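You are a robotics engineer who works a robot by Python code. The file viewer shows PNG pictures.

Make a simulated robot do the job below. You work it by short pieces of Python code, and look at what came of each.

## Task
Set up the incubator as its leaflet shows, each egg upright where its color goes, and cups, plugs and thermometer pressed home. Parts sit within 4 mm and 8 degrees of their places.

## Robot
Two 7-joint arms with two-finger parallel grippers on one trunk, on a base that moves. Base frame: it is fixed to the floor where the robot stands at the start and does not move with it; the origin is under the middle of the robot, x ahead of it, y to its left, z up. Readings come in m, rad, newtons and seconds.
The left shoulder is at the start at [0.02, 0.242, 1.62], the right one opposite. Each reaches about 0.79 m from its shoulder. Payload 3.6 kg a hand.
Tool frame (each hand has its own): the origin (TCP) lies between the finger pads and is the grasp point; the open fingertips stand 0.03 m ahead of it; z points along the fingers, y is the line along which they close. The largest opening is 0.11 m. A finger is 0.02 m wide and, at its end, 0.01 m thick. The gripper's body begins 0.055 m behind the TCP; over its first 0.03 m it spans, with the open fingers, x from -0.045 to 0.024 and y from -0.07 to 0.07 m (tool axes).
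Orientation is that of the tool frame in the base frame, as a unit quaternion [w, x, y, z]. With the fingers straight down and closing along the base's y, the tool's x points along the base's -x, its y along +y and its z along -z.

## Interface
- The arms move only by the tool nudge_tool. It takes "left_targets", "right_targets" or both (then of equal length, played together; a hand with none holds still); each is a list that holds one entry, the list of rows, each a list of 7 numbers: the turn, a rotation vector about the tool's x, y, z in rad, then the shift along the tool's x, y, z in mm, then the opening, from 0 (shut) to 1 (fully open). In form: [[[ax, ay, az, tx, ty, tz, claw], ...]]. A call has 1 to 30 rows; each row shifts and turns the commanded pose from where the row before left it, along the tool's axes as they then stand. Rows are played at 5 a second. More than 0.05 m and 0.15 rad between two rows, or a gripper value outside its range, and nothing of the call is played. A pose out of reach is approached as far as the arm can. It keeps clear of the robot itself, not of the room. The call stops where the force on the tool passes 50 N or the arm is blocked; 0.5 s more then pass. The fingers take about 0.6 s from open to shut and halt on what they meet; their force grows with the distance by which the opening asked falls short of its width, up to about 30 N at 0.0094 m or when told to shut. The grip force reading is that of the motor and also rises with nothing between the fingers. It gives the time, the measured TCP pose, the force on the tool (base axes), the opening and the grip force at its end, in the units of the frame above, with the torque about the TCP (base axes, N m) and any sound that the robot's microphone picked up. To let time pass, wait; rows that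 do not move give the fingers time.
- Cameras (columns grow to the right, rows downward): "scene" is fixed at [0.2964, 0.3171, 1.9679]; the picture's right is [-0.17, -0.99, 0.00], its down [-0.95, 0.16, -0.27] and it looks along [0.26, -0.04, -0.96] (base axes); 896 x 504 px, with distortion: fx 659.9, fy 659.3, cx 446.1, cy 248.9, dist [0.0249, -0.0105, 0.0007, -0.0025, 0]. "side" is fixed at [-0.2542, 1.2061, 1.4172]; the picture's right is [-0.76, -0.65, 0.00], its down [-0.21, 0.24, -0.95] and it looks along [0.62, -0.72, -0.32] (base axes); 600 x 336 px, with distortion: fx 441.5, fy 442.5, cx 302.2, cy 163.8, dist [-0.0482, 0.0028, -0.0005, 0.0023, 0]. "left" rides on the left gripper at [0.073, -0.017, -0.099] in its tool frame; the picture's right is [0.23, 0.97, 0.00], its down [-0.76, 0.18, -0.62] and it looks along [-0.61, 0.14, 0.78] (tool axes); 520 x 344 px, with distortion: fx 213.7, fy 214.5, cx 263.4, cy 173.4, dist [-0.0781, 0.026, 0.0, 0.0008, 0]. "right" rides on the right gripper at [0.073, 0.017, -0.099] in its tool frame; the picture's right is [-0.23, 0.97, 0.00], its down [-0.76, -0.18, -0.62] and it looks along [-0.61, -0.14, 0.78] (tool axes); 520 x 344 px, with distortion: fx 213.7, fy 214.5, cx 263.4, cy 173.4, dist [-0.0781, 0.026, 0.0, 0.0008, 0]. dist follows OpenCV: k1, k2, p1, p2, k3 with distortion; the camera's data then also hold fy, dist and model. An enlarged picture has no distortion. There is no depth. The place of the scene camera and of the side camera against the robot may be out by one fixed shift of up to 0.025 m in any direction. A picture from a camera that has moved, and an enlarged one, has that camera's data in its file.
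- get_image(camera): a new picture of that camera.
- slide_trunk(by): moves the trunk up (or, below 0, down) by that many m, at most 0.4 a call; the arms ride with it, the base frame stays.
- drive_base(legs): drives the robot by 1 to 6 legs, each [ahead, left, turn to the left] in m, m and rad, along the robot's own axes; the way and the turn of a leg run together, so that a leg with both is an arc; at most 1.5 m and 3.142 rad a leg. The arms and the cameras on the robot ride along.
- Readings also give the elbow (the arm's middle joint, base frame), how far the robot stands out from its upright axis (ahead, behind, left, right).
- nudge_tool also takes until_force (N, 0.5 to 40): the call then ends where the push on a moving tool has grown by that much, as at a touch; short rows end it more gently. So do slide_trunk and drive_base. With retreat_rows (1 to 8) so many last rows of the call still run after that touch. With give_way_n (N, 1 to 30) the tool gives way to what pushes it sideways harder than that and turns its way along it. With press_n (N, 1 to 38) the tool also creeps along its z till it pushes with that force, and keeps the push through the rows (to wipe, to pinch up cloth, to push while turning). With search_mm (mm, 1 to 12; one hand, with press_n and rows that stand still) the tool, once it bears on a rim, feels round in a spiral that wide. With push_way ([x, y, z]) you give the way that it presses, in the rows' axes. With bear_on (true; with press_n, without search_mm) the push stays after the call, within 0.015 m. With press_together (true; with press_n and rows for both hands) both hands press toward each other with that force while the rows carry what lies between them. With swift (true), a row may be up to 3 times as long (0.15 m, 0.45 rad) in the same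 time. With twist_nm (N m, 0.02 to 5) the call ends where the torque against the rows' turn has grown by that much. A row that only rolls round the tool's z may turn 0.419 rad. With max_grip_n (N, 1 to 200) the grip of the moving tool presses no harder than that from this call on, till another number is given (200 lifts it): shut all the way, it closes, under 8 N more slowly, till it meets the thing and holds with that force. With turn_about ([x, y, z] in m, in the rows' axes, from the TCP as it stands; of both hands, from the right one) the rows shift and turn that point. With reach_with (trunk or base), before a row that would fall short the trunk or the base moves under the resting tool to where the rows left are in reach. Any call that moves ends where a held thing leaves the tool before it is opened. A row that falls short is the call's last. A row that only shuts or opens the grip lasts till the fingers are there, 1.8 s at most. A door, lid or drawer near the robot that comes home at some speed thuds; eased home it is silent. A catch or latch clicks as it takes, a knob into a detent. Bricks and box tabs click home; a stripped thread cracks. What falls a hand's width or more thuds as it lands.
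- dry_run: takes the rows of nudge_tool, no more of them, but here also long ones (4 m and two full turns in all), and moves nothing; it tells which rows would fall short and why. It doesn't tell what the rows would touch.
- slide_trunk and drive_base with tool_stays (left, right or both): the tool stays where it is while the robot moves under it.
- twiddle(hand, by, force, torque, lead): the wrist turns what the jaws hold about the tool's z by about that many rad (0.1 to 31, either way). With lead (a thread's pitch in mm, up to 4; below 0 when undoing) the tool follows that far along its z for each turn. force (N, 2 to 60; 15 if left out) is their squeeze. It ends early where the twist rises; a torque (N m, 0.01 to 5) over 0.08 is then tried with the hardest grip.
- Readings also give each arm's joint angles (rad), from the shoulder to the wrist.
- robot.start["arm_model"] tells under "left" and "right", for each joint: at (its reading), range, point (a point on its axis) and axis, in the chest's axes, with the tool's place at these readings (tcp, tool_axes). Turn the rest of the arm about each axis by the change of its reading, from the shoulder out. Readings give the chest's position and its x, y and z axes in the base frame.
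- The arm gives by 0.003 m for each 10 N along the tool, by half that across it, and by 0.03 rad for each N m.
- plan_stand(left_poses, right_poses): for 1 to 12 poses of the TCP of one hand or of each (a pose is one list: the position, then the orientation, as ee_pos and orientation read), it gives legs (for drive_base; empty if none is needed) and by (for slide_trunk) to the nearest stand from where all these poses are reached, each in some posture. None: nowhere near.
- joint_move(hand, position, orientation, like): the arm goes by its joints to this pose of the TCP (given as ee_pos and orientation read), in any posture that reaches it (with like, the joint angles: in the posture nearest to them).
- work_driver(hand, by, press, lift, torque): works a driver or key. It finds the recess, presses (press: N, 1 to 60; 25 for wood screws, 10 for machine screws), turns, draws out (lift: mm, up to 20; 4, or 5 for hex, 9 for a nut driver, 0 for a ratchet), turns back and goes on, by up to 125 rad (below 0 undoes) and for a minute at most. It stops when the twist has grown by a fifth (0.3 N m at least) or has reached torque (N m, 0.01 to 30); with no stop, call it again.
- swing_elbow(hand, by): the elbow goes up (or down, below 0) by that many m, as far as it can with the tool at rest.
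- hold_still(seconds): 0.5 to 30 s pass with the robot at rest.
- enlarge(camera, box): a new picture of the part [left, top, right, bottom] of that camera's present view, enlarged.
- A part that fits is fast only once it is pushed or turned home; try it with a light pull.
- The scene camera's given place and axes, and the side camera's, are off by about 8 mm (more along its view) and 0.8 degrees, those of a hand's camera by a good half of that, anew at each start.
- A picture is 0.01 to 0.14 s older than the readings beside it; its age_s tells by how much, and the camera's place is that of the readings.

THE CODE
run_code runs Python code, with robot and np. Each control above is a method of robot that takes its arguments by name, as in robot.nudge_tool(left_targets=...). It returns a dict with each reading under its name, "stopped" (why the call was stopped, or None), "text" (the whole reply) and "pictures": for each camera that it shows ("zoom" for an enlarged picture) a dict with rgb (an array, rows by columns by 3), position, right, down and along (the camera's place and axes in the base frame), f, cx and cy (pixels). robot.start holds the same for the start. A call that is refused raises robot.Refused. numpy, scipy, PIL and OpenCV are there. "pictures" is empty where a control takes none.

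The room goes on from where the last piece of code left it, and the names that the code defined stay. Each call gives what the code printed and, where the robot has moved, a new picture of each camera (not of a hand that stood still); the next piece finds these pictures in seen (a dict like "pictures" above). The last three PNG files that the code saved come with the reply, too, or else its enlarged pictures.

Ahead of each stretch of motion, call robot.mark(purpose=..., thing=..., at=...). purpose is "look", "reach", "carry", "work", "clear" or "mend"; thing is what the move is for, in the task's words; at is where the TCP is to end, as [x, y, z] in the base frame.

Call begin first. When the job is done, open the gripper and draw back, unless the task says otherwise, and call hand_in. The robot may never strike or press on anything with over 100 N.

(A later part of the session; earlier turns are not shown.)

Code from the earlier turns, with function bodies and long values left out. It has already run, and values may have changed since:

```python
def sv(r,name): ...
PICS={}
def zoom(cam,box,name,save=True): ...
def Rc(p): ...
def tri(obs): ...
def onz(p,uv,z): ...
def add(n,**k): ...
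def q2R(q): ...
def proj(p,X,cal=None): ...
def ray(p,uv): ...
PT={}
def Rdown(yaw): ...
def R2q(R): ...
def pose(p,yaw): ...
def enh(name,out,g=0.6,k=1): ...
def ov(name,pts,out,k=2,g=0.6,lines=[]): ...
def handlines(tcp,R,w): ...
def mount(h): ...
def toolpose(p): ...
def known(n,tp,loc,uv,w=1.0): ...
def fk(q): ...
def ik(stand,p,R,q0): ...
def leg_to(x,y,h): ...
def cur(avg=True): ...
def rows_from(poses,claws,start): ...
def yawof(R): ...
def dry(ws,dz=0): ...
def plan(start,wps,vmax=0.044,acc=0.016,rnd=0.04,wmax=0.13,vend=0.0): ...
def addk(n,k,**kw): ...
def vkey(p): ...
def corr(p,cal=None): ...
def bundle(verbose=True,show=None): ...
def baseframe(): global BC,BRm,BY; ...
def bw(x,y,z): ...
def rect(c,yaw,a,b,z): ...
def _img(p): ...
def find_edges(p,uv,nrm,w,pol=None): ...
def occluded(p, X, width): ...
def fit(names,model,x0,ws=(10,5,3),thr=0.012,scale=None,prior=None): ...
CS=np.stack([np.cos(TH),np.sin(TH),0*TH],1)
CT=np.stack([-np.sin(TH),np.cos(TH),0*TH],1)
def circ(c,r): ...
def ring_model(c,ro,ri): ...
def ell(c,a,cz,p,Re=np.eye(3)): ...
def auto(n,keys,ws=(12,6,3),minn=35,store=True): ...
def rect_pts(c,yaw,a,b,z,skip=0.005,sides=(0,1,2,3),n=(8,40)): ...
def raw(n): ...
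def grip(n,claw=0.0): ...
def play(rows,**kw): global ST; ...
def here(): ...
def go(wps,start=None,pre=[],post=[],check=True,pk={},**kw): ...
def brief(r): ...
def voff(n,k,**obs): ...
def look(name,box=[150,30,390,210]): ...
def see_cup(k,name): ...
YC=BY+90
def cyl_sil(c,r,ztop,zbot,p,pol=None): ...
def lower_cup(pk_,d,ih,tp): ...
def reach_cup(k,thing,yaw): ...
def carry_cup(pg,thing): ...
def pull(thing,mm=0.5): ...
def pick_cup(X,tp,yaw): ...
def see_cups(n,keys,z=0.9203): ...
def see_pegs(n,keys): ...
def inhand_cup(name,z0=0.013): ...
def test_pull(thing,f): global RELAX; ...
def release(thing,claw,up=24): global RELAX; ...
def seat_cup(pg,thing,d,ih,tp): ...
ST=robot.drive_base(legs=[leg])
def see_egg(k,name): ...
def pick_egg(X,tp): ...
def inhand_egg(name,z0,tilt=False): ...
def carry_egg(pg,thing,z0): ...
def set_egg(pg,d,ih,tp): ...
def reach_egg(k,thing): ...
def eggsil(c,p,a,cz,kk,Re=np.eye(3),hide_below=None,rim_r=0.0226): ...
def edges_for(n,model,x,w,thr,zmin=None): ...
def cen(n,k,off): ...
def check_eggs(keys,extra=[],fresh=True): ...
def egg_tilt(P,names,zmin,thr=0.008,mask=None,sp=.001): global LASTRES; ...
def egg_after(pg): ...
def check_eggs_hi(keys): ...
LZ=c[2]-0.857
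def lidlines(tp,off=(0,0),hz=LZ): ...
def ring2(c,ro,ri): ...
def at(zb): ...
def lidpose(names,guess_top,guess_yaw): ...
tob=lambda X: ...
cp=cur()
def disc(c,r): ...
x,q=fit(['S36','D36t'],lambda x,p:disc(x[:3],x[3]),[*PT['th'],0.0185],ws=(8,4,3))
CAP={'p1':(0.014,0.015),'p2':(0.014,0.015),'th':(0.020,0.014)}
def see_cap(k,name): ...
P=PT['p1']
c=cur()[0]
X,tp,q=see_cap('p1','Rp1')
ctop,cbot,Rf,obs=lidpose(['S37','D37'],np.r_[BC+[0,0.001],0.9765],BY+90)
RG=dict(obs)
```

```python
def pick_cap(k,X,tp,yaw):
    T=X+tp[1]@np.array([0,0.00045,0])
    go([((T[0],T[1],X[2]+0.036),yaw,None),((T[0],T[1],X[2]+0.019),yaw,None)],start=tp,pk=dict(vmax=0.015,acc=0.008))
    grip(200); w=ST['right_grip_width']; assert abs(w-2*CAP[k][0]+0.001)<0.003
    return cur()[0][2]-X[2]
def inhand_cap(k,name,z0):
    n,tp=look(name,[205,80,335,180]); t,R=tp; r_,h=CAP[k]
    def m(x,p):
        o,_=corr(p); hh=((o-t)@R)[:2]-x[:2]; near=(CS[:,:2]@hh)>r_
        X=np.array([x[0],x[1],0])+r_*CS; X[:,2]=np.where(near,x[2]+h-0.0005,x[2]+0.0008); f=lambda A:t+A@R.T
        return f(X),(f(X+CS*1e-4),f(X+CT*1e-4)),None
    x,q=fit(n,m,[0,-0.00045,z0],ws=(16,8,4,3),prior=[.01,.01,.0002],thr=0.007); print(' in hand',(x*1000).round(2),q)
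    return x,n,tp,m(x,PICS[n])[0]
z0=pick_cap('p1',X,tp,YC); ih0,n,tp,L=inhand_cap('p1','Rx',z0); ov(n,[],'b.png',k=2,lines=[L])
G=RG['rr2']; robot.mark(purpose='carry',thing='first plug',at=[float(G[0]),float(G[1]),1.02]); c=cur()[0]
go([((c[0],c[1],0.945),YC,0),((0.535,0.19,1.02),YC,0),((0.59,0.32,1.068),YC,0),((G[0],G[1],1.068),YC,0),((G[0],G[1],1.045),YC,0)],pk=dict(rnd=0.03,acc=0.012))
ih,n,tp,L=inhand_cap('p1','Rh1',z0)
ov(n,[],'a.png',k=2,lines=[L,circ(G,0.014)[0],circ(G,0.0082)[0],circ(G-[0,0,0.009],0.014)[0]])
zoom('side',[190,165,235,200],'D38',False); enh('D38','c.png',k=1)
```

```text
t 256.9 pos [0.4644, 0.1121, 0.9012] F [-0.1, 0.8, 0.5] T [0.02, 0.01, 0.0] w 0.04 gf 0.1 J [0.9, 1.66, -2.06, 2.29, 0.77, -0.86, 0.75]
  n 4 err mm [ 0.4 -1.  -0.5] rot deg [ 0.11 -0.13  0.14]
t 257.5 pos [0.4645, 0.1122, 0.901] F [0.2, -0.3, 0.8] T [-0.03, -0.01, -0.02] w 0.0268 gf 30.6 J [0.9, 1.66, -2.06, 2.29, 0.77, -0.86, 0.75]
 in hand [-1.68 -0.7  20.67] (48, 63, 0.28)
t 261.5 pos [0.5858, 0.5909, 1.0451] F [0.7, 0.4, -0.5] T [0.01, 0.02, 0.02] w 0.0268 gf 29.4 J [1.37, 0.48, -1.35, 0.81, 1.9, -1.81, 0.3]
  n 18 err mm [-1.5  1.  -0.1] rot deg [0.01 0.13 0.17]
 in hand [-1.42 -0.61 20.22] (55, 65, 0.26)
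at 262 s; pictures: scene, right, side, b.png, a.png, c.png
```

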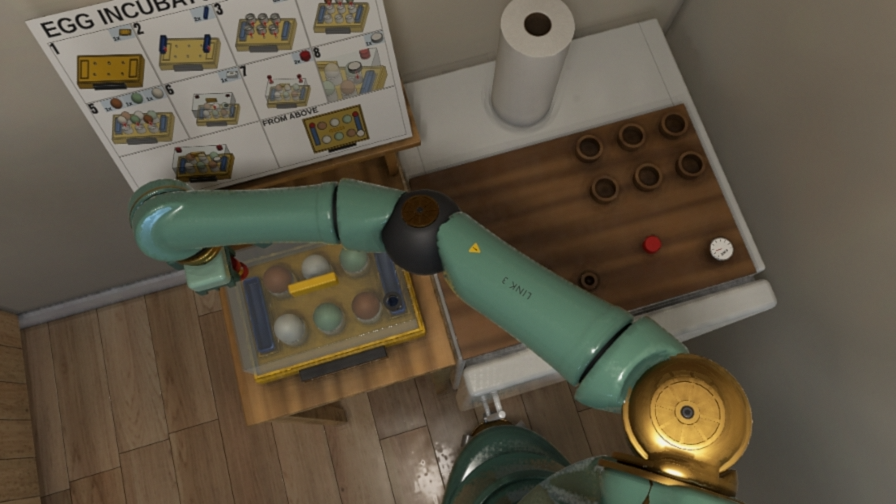

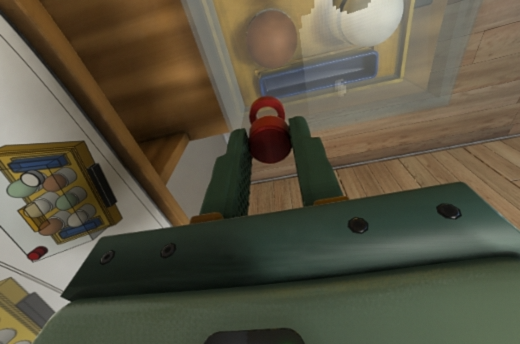

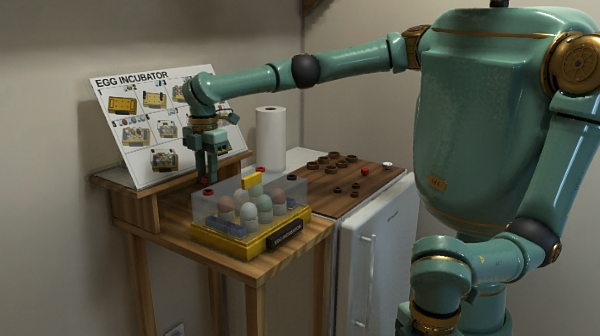

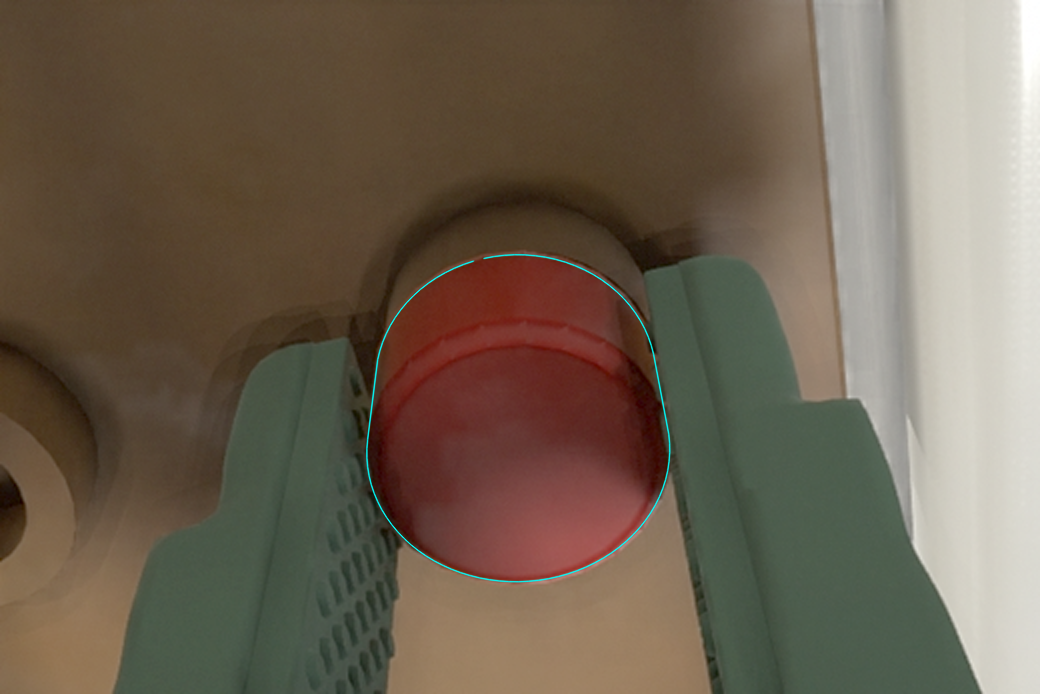

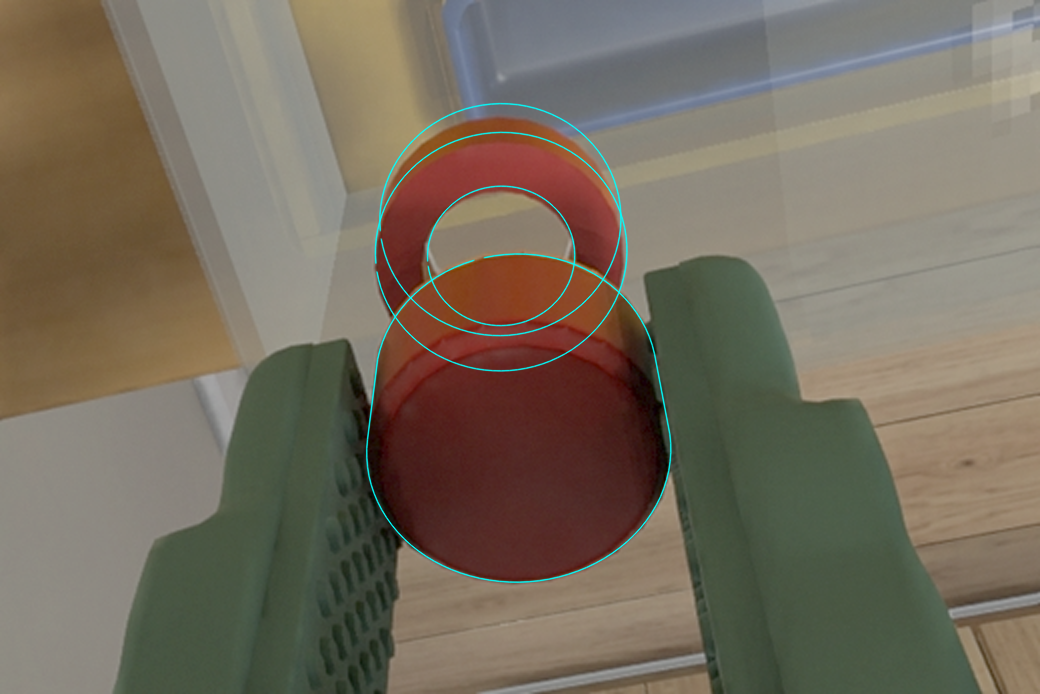

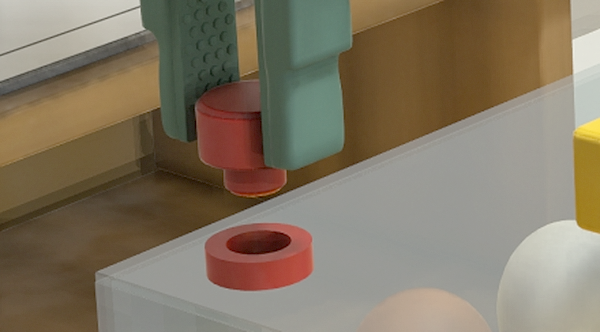

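```python
def side_model(c,k,p):
    # c: centre of the cap's top. Near lower arcs of cap and stem, and the stem's flanks
    r_,h=CAP[k]; o,_=corr(p); v=o[:2]-c[:2]; v/=np.linalg.norm(v); a0=np.arctan2(v[1],v[0]); X=[];N=[];T=[]
    for rr_,z,lo,hi in((r_-0.0003,c[2]-h,-80,-15),(0.0070,c[2]-h-0.01,-65,65)):
        for a in a0+np.radians(np.linspace(lo,hi,22)):
            e=np.array([np.cos(a),np.sin(a),0]); X.append(np.r_[c[:2],z]+rr_*e); N.append(e); T.append([-e[1],e[0],0])
    for s in(1,-1):
        e=np.array([np.cos(a0+s*np.pi/2),np.sin(a0+s*np.pi/2),0])
        for z in np.linspace(0.0065,0.009,8): X.append(np.r_[c[:2],c[2]-h-z]+0.0075*e); N.append(e); T.append([0,0,1])
    X=np.array(X); return X,(X+1e-4*np.array(N),X+1e-4*np.array(T)),None
def ring_off(n,G,ro=0.014,ri=0.0082,hand=False):
    def m(x,p):
        X,Xo,_=ring2(np.r_[x,G[2]],ro,ri)
        if hand:
            o,_=corr(p); v=o[:2]-G[:2]; v/=np.linalg.norm(v); k=np.r_[CS[:,:2]@v,CS[:,:2]@v]>0.1
            return X[k],(Xo[0][k],Xo[1][k]),None
        return X,Xo,None
    x,q=fit(n,m,G[:2],ws=(10,5,3),thr=0.007); print('  ring in',n,((x-G[:2])*1000).round(2),q); return np.r_[x-G[:2],0]
def cap_rel(k,G,nh,ns,tp,z0):
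    dh=ring_off(nh,G,hand=True); dsd=ring_off(ns,G); r_,h=CAP[k]
    def m(x,p):
        if p['cam']=='side': return side_model(x+dsd,k,p)
        c=x+dh; return cyl_sil(c,r_,c[2]-0.0008,c[2]-h+0.0005,p)
    x0=tp[0]+tp[1]@np.array([0,-0.00045,z0])-dh
    x,q=fit([nh,ns],m,x0,ws=(12,6,3,3),thr=0.007); print('  cap rel ring',((x-G)*1000).round(2),q,'in hand',((x+dh-tp[0])@tp[1]*1000).round(2))
    ov(nh,[],'a.png',k=2,lines=[m(x,PICS[nh])[0],circ(G+dh,0.014)[0],circ(G+dh,0.0082)[0]]); ov(ns,m(x,PICS[ns])[0],'b.png',k=2,lines=[circ(G+dsd,0.014)[0],circ(G+dsd,0.0082)[0]])
    return x-G
rel=cap_rel('p1',G,n,'D38',tp,z0)
```

```text
ring in Rh1_ [0.41 0.62] (37, 78, 1.04)
  ring in D38 [-0.63 -0.03] (165, 176, 0.26)
  cap rel ring [-1.13  0.77 41.15] (67, 93, 0.54) in hand [ 0.09 -0.63 18.  ]
at 262 s; pictures: a.png, b.png
```

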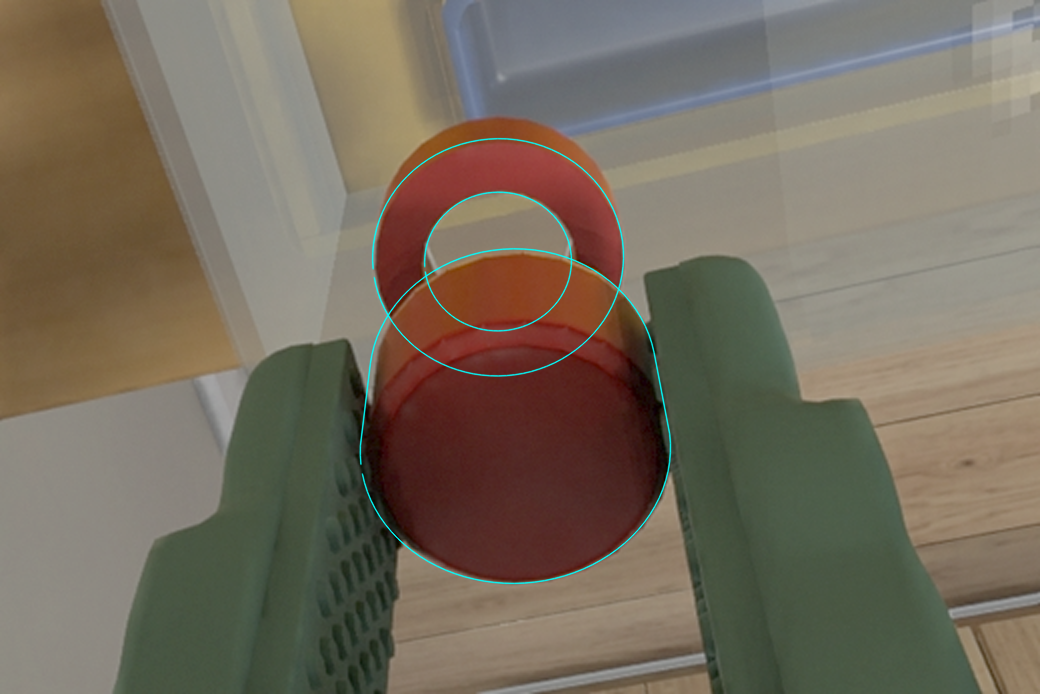

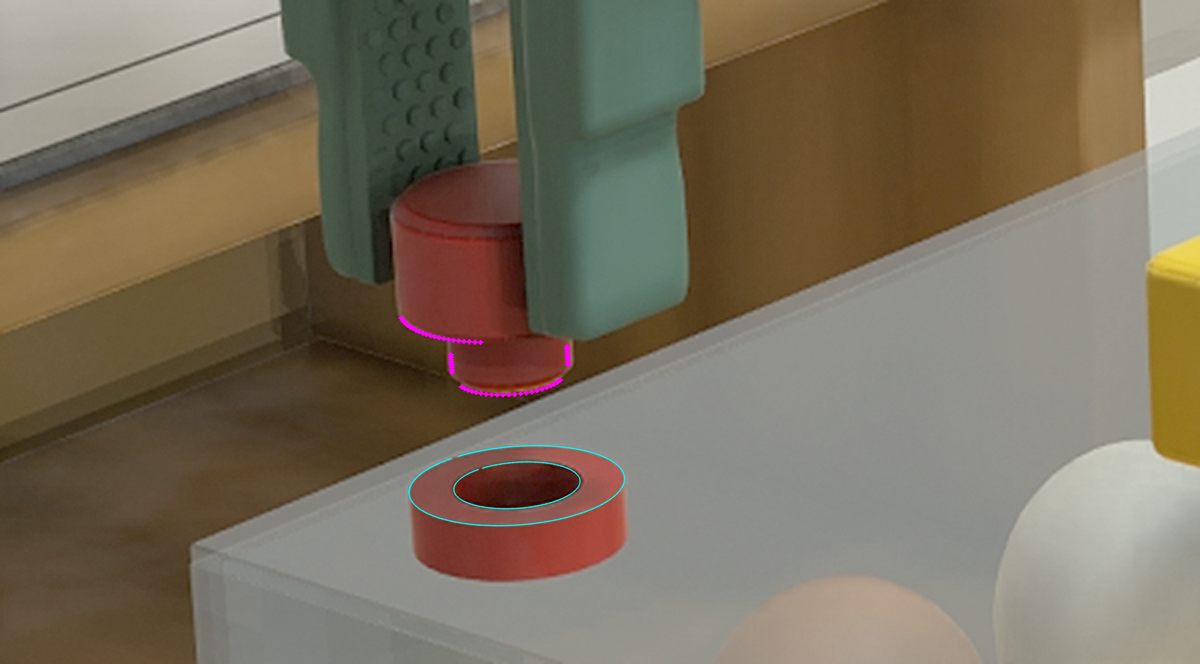

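```python
def seat_cap(k,thing,rel,tp):
    h=CAP[k][1]; t=tp[0]; x,y=t[0]-rel[0],t[1]-rel[1]; zh=t[2]-(rel[2]-h); z1=cur()[0][2]-(rel[2]-h)
    r=go([((x,y,zh+0.016),YP,0),((x,y,zh-0.004),YP,0)],start=tp,until_force=7,pk=dict(vmax=0.004,rnd=0.003))
    over=cur()[0][2]-z1; print(' z over home',round(over*1000,1))
    return r,over
YP=YC
r,over=seat_cap('p1','first plug',np.array([-0.0010,0.0011,rel[2]]),tp)
if 'snap' in r['text']: print(test_pull('first plug',r['right_contact_force'][2]))
zoom('side',[190,170,235,205],'D39',False); enh('D39','c.png',k=1)
```

```text
t 263.6 pos [0.5877, 0.5904, 1.0213] F [0.2, -0.2, -2.7] T [-0.04, -0.02, -0.01] w 0.0268 gf 30.0 J [1.34, 0.46, -1.34, 0.76, 1.86, -1.76, 0.25]
   | stopped in row 8 (right hand): the force on the tool changed by as much as was asked; the commanded pose now lies on the row's line, as far along as the tool got
  n 8 err mm [ 0.8 -0.9  6.6] rot deg [-0.15  0.09  0.16]
 z over home 2.4
at 264 s; pictures: scene, right, side, c.png
```

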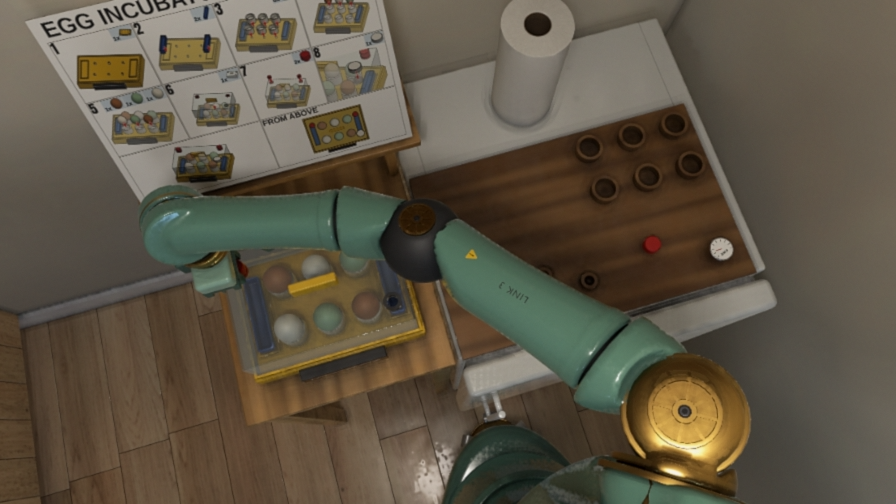

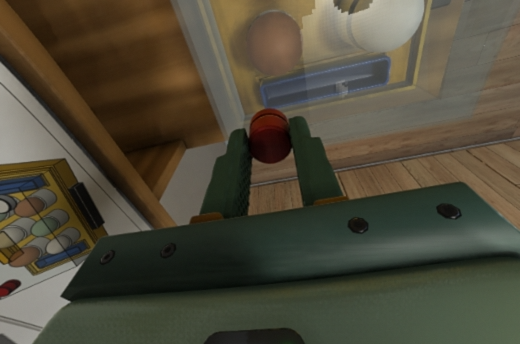

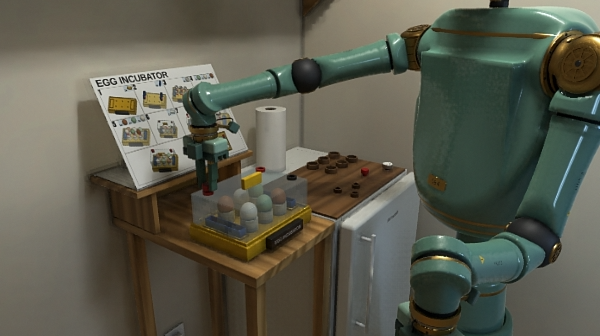

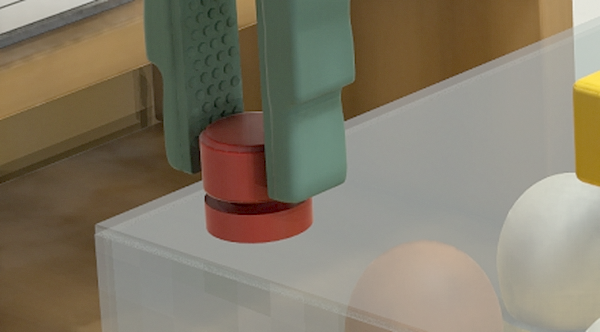

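```python
c=cur()[0]; robot.mark(purpose='work',thing='first plug',at=[float(c[0]),float(c[1]),float(c[2]-0.0024)])
r=play([[0,0,0,0,0,1.5,0]]*6,until_force=20); print((cur()[0]-c)*1000)
zoom('side',[190,170,235,205],'D39',False); enh('D39','c.png',k=1)
```

```text
t 265.2 pos [0.5872, 0.5897, 1.0189] F [1.6, -2.9, 7.1] T [-0.09, -0.04, 0.02] w 0.0268 gf 30.0 J [1.33, 0.45, -1.34, 0.74, 1.85, -1.74, 0.24]
   | heard: snap
[-0.79020887  0.41012871 -2.1995922 ]
at 265 s; pictures: scene, right, side, c.png
```

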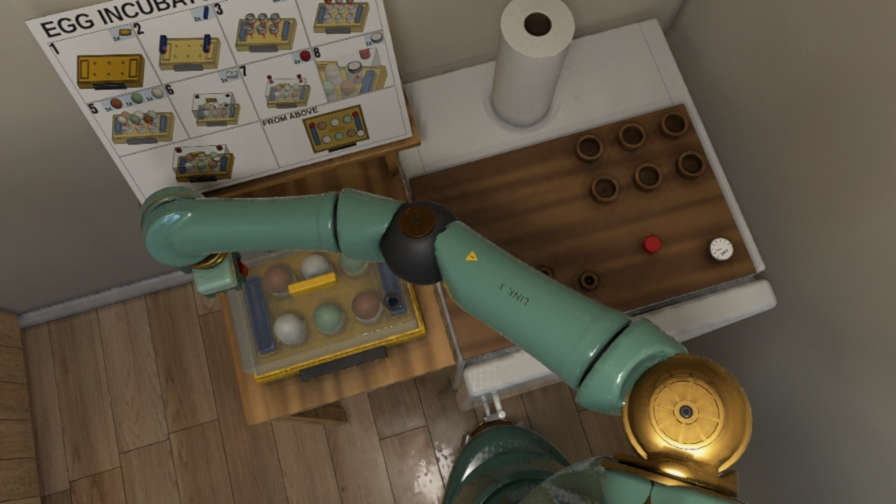

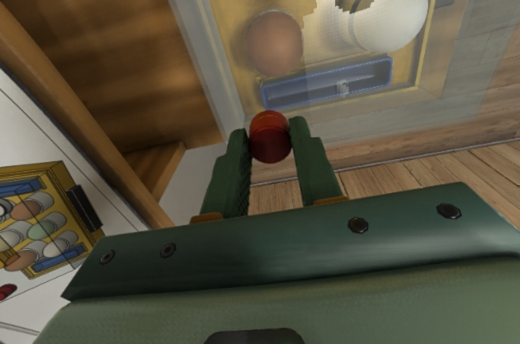

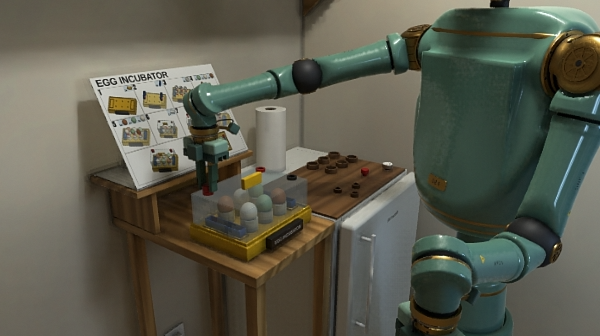

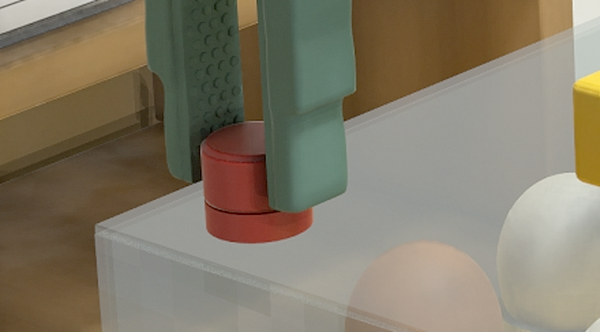

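```python
c=cur()[0]
r=play([[0,0,0,0,0,-1.0,0],[0,0,0,0,0,-1.0,0],[0,0,0,0,0,-0.6,0],[0,0,0,0,0,0,0],[0,0,0,0,0,0,0]]); print(r['right_mean force'],(cur()[0]-c)*1000)
```

```text
t 266.3 pos [0.5873, 0.5898, 1.0188] F [-0.7, -2.8, 2.7] T [-0.08, 0.03, 0.0] w 0.0268 gf 29.6 J [1.33, 0.45, -1.34, 0.74, 1.86, -1.74, 0.23]
[0.07, -2.35, 2.73] [ 0.51143242 -0.51531099 -0.48163998]
at 266 s; pictures: scene, side
```

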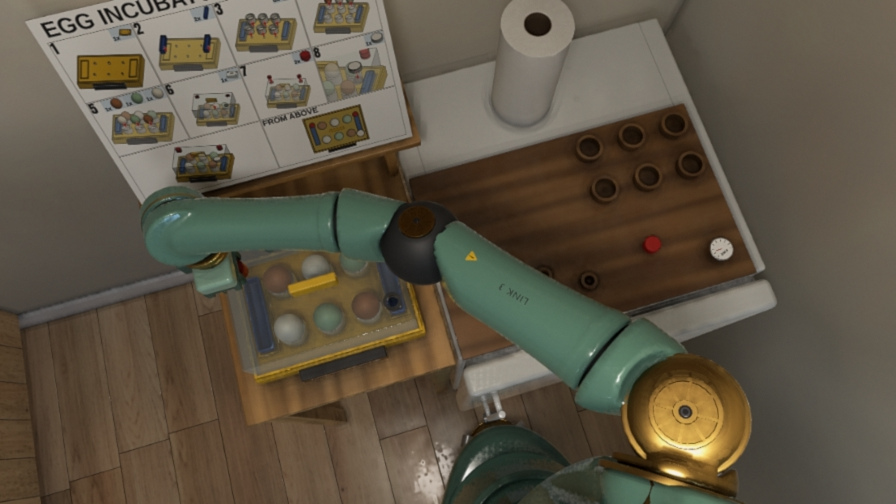

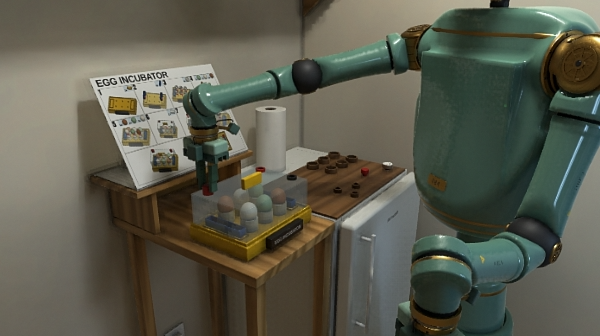

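```python
r=pull('first plug',2.5); f=r['right_mean force'][2]
if f>-1.0: r=pull('first plug',0.7); f=r['right_mean force'][2]
zoom('side',[190,170,235,205],'D39',False); enh('D39','c.png',k=1)
assert f<-1.0 and 'pop' not in r['text']
RELAX=0.8
release('first plug',0.37,up=24)
def reach_cap(k,thing,yaw,claw):
    P=PT[k]; robot.mark(purpose='reach',thing=thing,at=[float(P[0]),float(P[1]),float(P[2]+0.019)]); c=cur()[0]
    go([((c[0]+0.002,c[1]-0.03,1.062),None,claw),((0.595,0.30,1.055),YC,claw),((P[0]+0.005,P[1]+0.02,0.985),yaw,claw),((P[0],P[1],0.935),yaw,claw)],pk=dict(rnd=0.04))
    return see_cap(k,'R'+k)
X,tp,q=reach_cap('p2','second plug',YC,0.37)
zoom('side',[180,160,320,265],'D37',False); zoom('scene',[215,205,435,390],'S37',False); enh('D37','b.png',k=2)
```

```text
t 267.0 pos [0.5874, 0.5898, 1.0188] F [-0.2, -1.3, -1.1] T [-0.07, 0.0, -0.01] w 0.0268 gf 30.3 J [1.33, 0.45, -1.34, 0.74, 1.86, -1.75, 0.24]
 pull [0.01, -1.45, -1.49] moved [0.1  0.02 0.02]
t 268.4 pos [0.5879, 0.5901, 1.0427] F [-1.1, -0.3, 0.1] T [-0.02, 0.02, -0.03] w 0.0409 gf 0.1 J [1.36, 0.47, -1.33, 0.79, 1.89, -1.81, 0.29]
t 272.7 pos [0.542, -0.0688, 0.936] F [0.0, -0.6, -0.3] T [0.03, 0.01, 0.01] w 0.0409 gf 0.1 J [1.18, 2.22, -2.3, 1.98, 1.49, -0.56, -0.65]
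  n 19 err mm [-1.5 -0.3  0.6] rot deg [0.04 0.13 0.13]
 see p2 [ 1.  -0.6] (77, 91, 0.54)
at 273 s; pictures: scene, right, side, c.png, a.png, b.png
```

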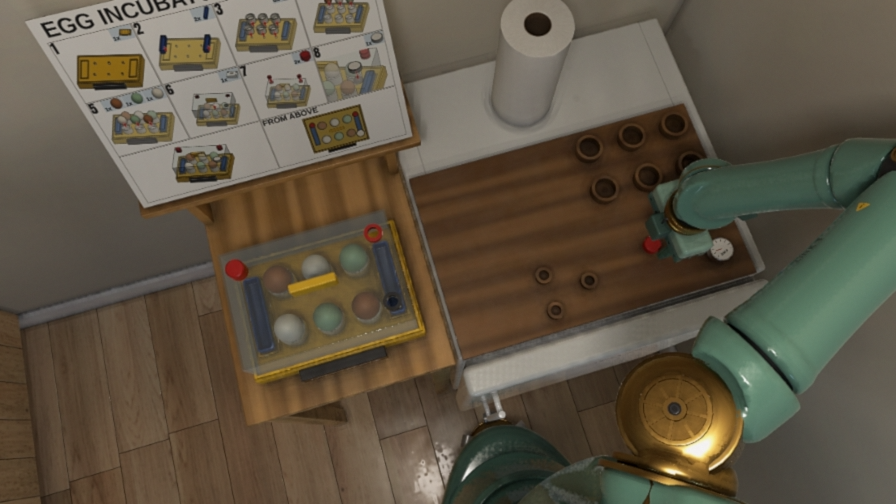

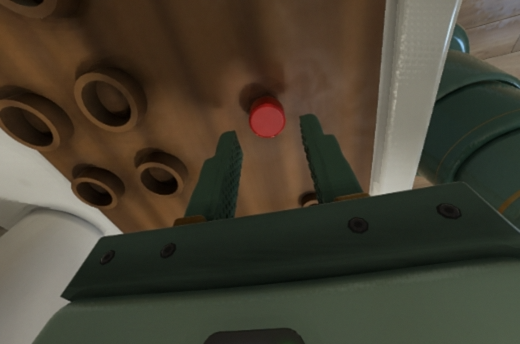

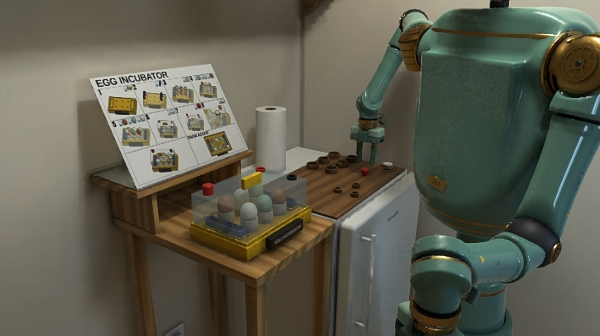

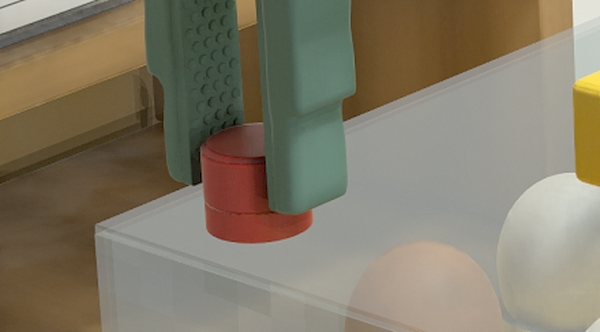

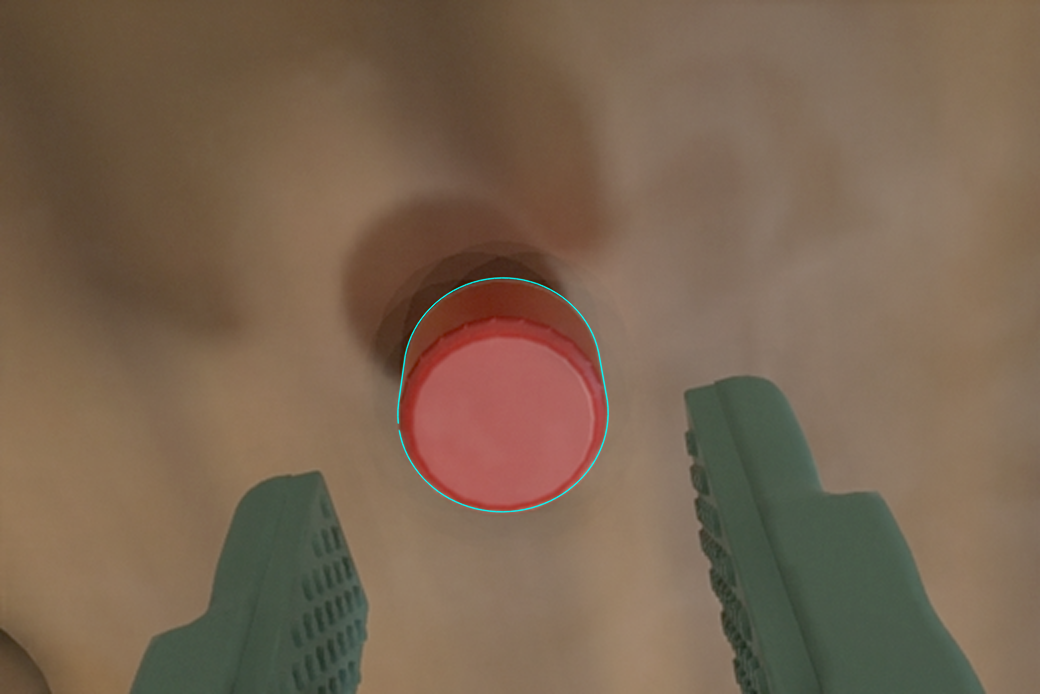

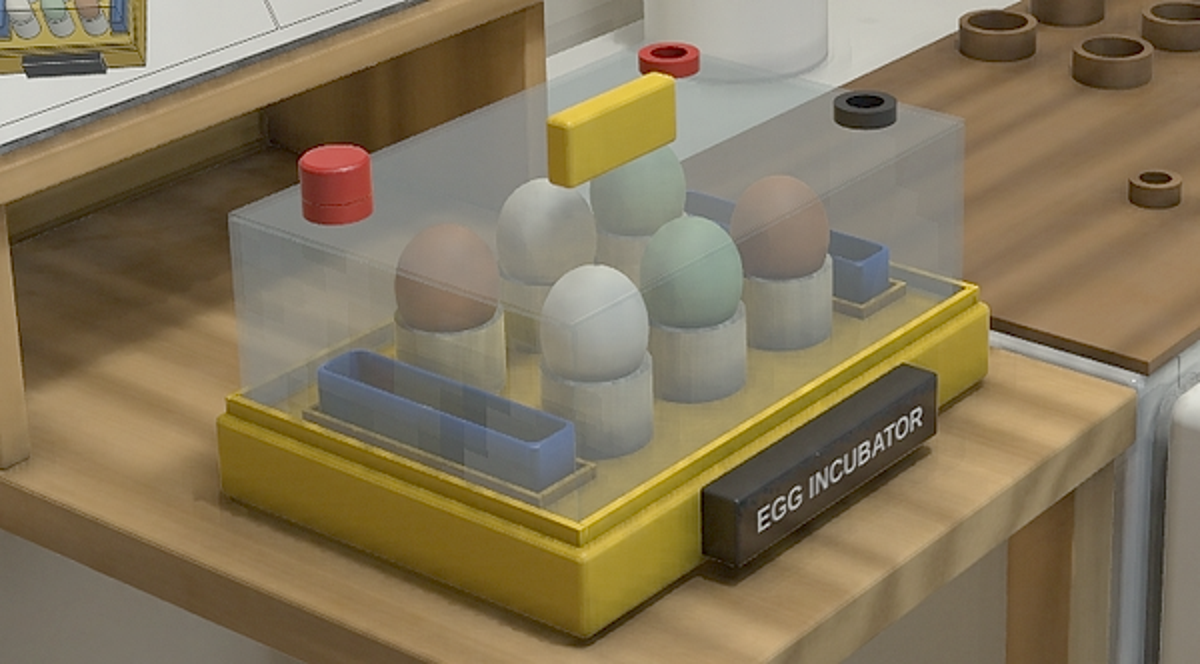

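```python
z0=pick_cap('p2',X,tp,YC)
G=RG['rr1']; robot.mark(purpose='carry',thing='second plug',at=[float(G[0]),float(G[1]),1.02]); c=cur()[0]
go([((c[0],c[1],0.96),YC,0),((0.59,0.22,1.06),YC,0),((G[0],G[1],1.066),YC,0),((G[0],G[1],1.045),YC,0)],pk=dict(rnd=0.03,acc=0.012))
n,tp=look('Rh2',[205,80,335,180]); u=proj(PICS['D0'],G); zoom('side',[int(u[0]-22),int(u[1]-20),int(u[0]+23),int(u[1]+6)],'D40',False)
rel=cap_rel('p2',G,n,'D40',tp,z0)
```

```text
t 273.9 pos [0.5446, -0.0692, 0.9004] F [0.1, 0.2, 0.0] T [-0.01, -0.02, 0.0] w 0.0409 gf 0.0 J [1.3, 2.13, -2.45, 1.89, 1.4, -0.5, -0.59]
  n 4 err mm [-0.1  0.3 -0.3] rot deg [-0.04  0.14  0.06]
t 274.5 pos [0.5455, -0.0703, 0.9009] F [0.6, 0.2, -0.2] T [-0.04, -0.04, -0.03] w 0.0263 gf 29.6 J [1.3, 2.13, -2.45, 1.88, 1.4, -0.5, -0.6]
t 278.1 pos [0.6118, 0.3831, 1.043] F [-0.7, -0.4, 0.3] T [0.02, 0.03, 0.01] w 0.0263 gf 29.8 J [1.17, 1.21, -1.29, 1.71, 1.93, -1.74, 0.44]
  n 16 err mm [ 0.6 -1.1 -2. ] rot deg [ 0.05 -0.08  0.03]
  ring in Rh2_ [ 1.21 -1.73] (38, 82, 1.51)
  ring in D40 [-1.23  0.59] (165, 177, 0.27)
  cap rel ring [ 0.79 -0.26 39.22] (62, 94, 0.71) in hand [ 0.57 -0.72 17.8 ]
at 278 s; pictures: scene, right, side, a.png, b.png
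```

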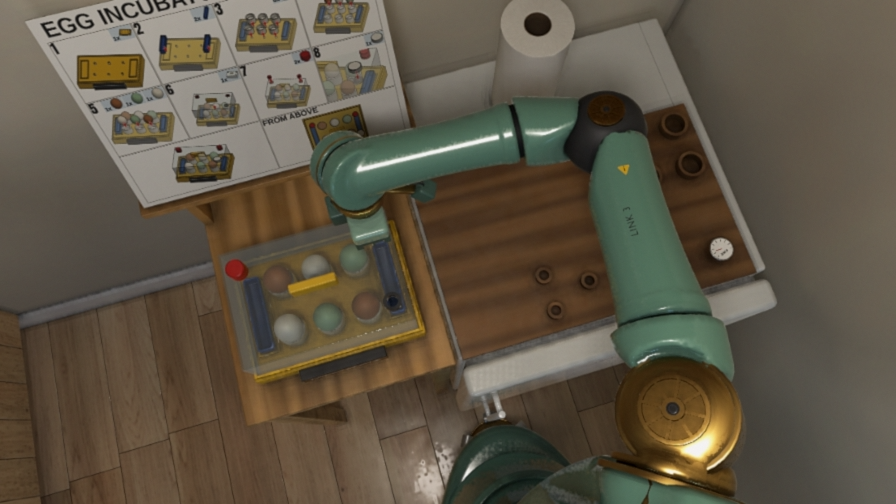

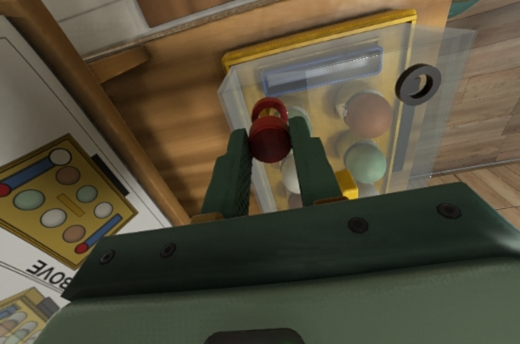

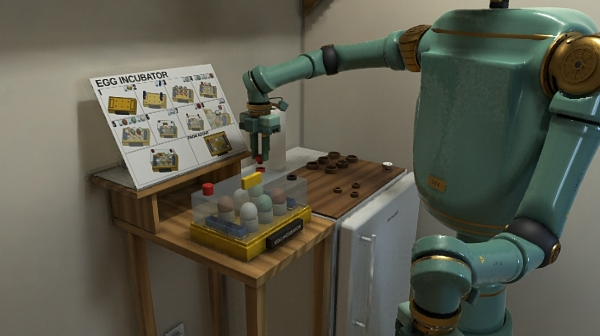

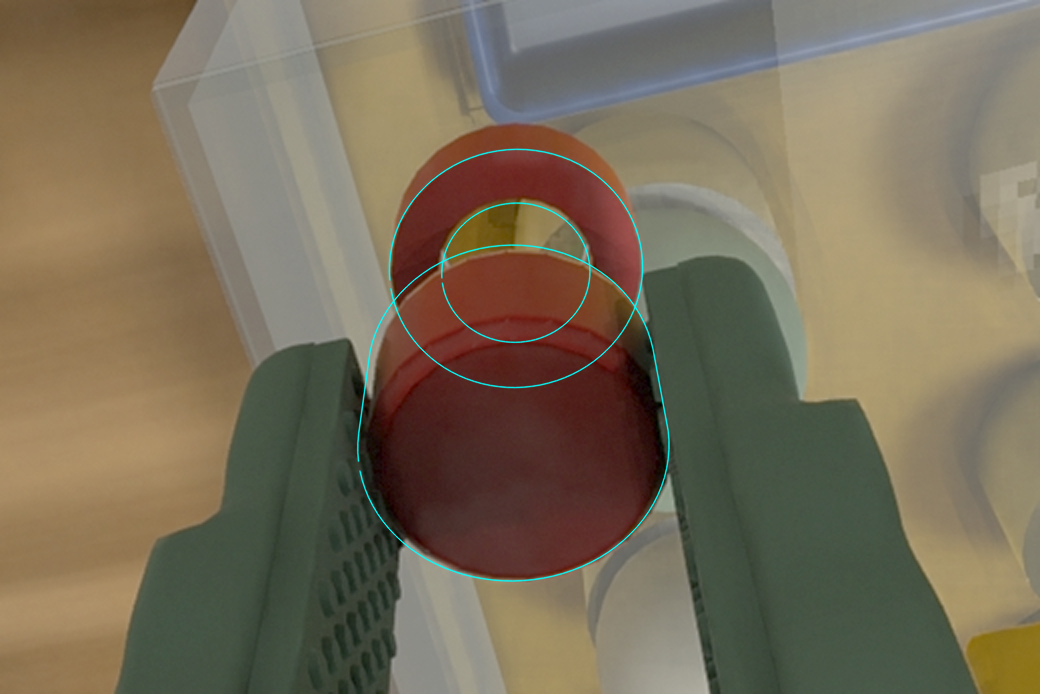

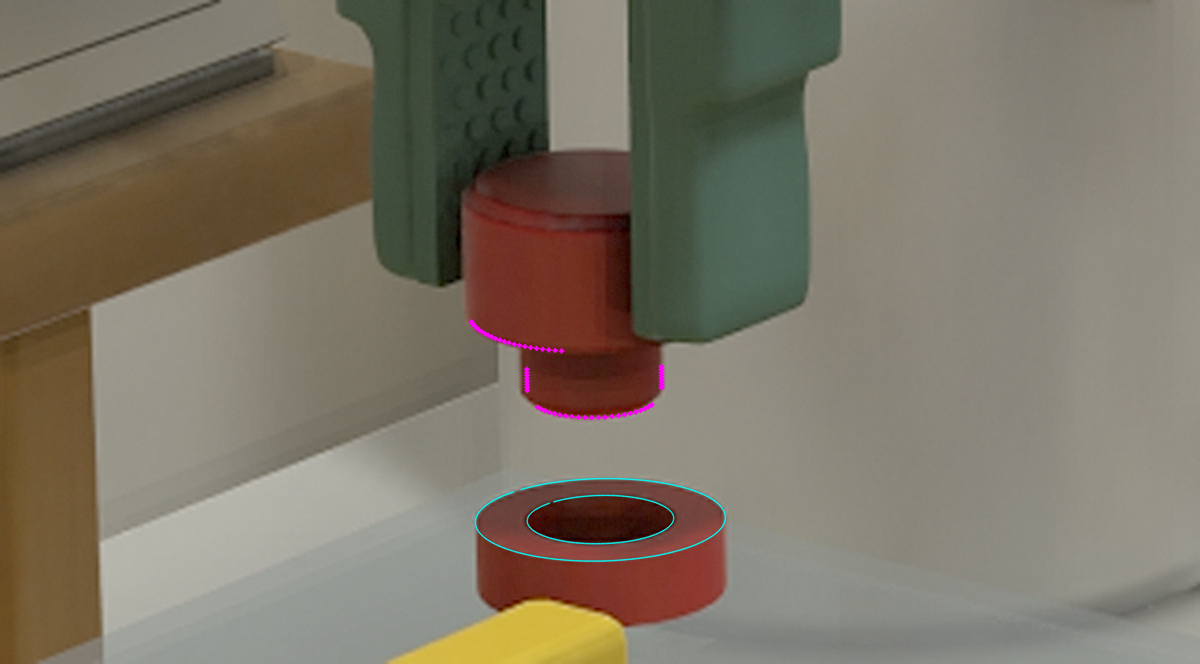

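```python
def seat_cap(k,thing,rel,tp,F=13):
    h=CAP[k][1]; t=tp[0]; x,y=t[0]-rel[0],t[1]-rel[1]; zh=t[2]-(rel[2]-h); z1=cur()[0][2]-(rel[2]-h)
    r=go([((x,y,zh+0.016),YP,0),((x,y,zh-0.007),YP,0)],start=tp,until_force=F,pk=dict(vmax=0.0035,rnd=0.003))
    over=cur()[0][2]-z1; print(' z over home',round(over*1000,1))
    return r,over
r,over=seat_cap('p2','second plug',np.array([0.0006,0.0004,rel[2]]),tp)
zoom('side',[int(u[0]-22),int(u[1]-14),int(u[0]+23),int(u[1]+12)],'D41',False); enh('D41','c.png',k=1)
```

```text
t 280.6 pos [0.6118, 0.3832, 1.0193] F [0.3, -1.6, 1.4] T [0.02, 0.02, 0.02] w 0.0259 gf 29.9 J [1.12, 1.2, -1.3, 1.69, 1.87, -1.67, 0.41]
   | heard: snap
   | stopped in row 9 (right hand): the force on the tool changed by as much as was asked; the commanded pose now lies on the row's line, as far along as the tool got
  n 9 err mm [-0.4  2.   7.6] rot deg [ 0.06 -0.05  0.04]
 z over home 0.5
at 281 s; pictures: scene, right, side, c.png
```

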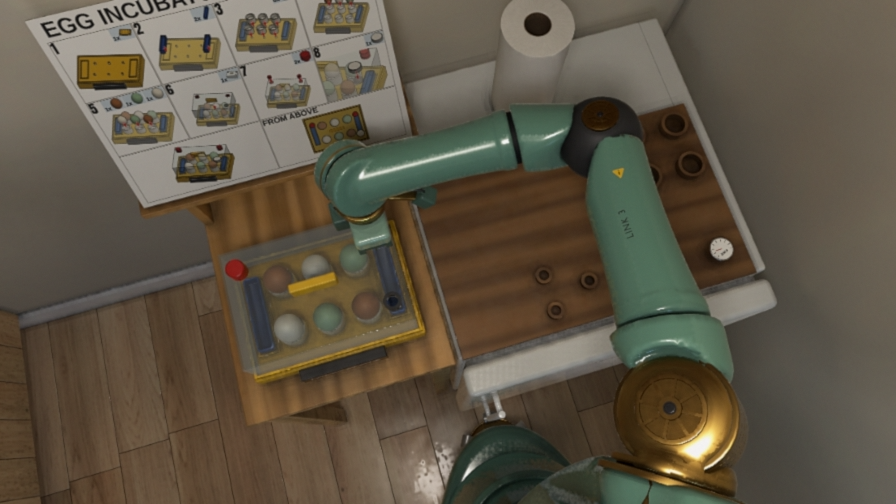

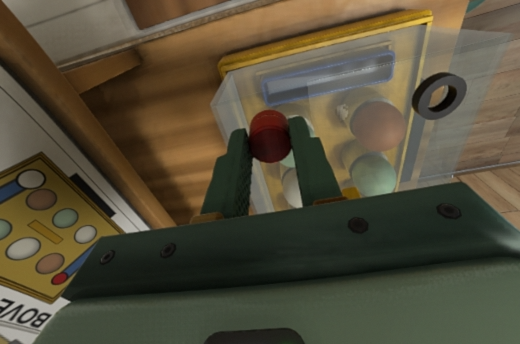

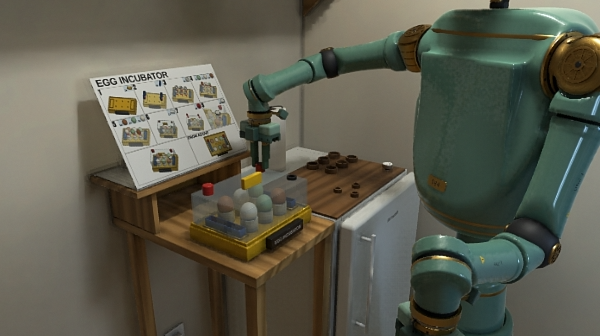

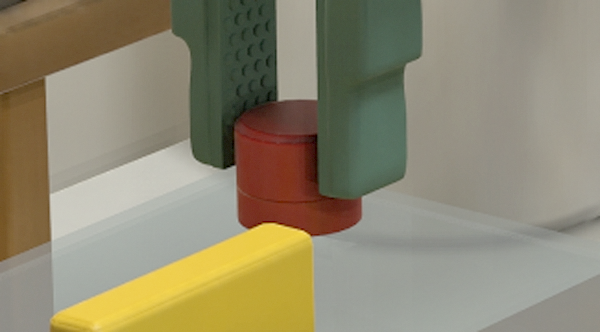

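```python
r=pull('second plug',1.1); f=r['right_mean force'][2]
if f>-1.0: r=pull('second plug',0.6); f=r['right_mean force'][2]
assert f<-1.0 and 'pop' not in r['text']
RELAX=0.6
release('second plug',0.37,up=24)
a=onz(PICS['S36'],(712,293),0.8812); b=onz(PICS['S36'],(762,252),0.8812); td=np.degrees(np.arctan2(*(b-a)[1::-1])); print('text dir',td)
YT=YC+(td-(BY-90)); print(YT)
P=PT['th']; robot.mark(purpose='reach',thing='thermometer',at=[float(P[0]),float(P[1]),float(P[2]+0.02)]); c=cur()[0]
go([((c[0],c[1]-0.04,1.055),None,0.42),((P[0]+0.03,P[1]+0.06,0.985),YT,0.48),((P[0],P[1],0.955),YT,0.48),((P[0],P[1],0.935),YT,0.48)],pk=dict(rnd=0.04))
X,tp,q=see_cap('th','Rth'); print(ST['right_elbow'])
```

```text
t 281.3 pos [0.6116, 0.3833, 1.0194] F [0.7, -2.3, -0.7] T [-0.04, -0.03, -0.01] w 0.0259 gf 30.1 J [1.12, 1.19, -1.3, 1.69, 1.87, -1.68, 0.41]
 pull [0.32, -2.6, -0.45] moved [ 0.02 -0.54  0.19]
t 282.0 pos [0.6121, 0.3841, 1.0206] F [1.0, -2.9, -0.9] T [-0.03, -0.01, -0.05] w 0.0259 gf 30.0 J [1.12, 1.19, -1.3, 1.69, 1.87, -1.68, 0.42]
 pull [0.8, -2.35, -1.64] moved [0.26 0.47 0.85]
t 283.4 pos [0.6116, 0.384, 1.0443] F [-0.1, -0.1, -1.0] T [0.02, 0.01, 0.01] w 0.041 gf 0.0 J [1.16, 1.21, -1.28, 1.71, 1.93, -1.75, 0.45]
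text dir -62.172913877747895
117.8270861222521
t 287.3 pos [0.5141, -0.1797, 0.9349] F [0.2, -0.4, -1.0] T [0.02, -0.01, 0.0] w 0.0524 gf 0.1 J [1.25, 2.4, -2.46, 1.77, 1.9, -0.49, -1.72]
  n 17 err mm [-2.   0.5 -0.4] rot deg [ 0.05 -0.16 -0.25]
 see th [0.3 0.3] (39, 58, 0.44)
[0.3838, -0.1766, 1.3858]
at 287 s; pictures: scene, right, side, a.png
```

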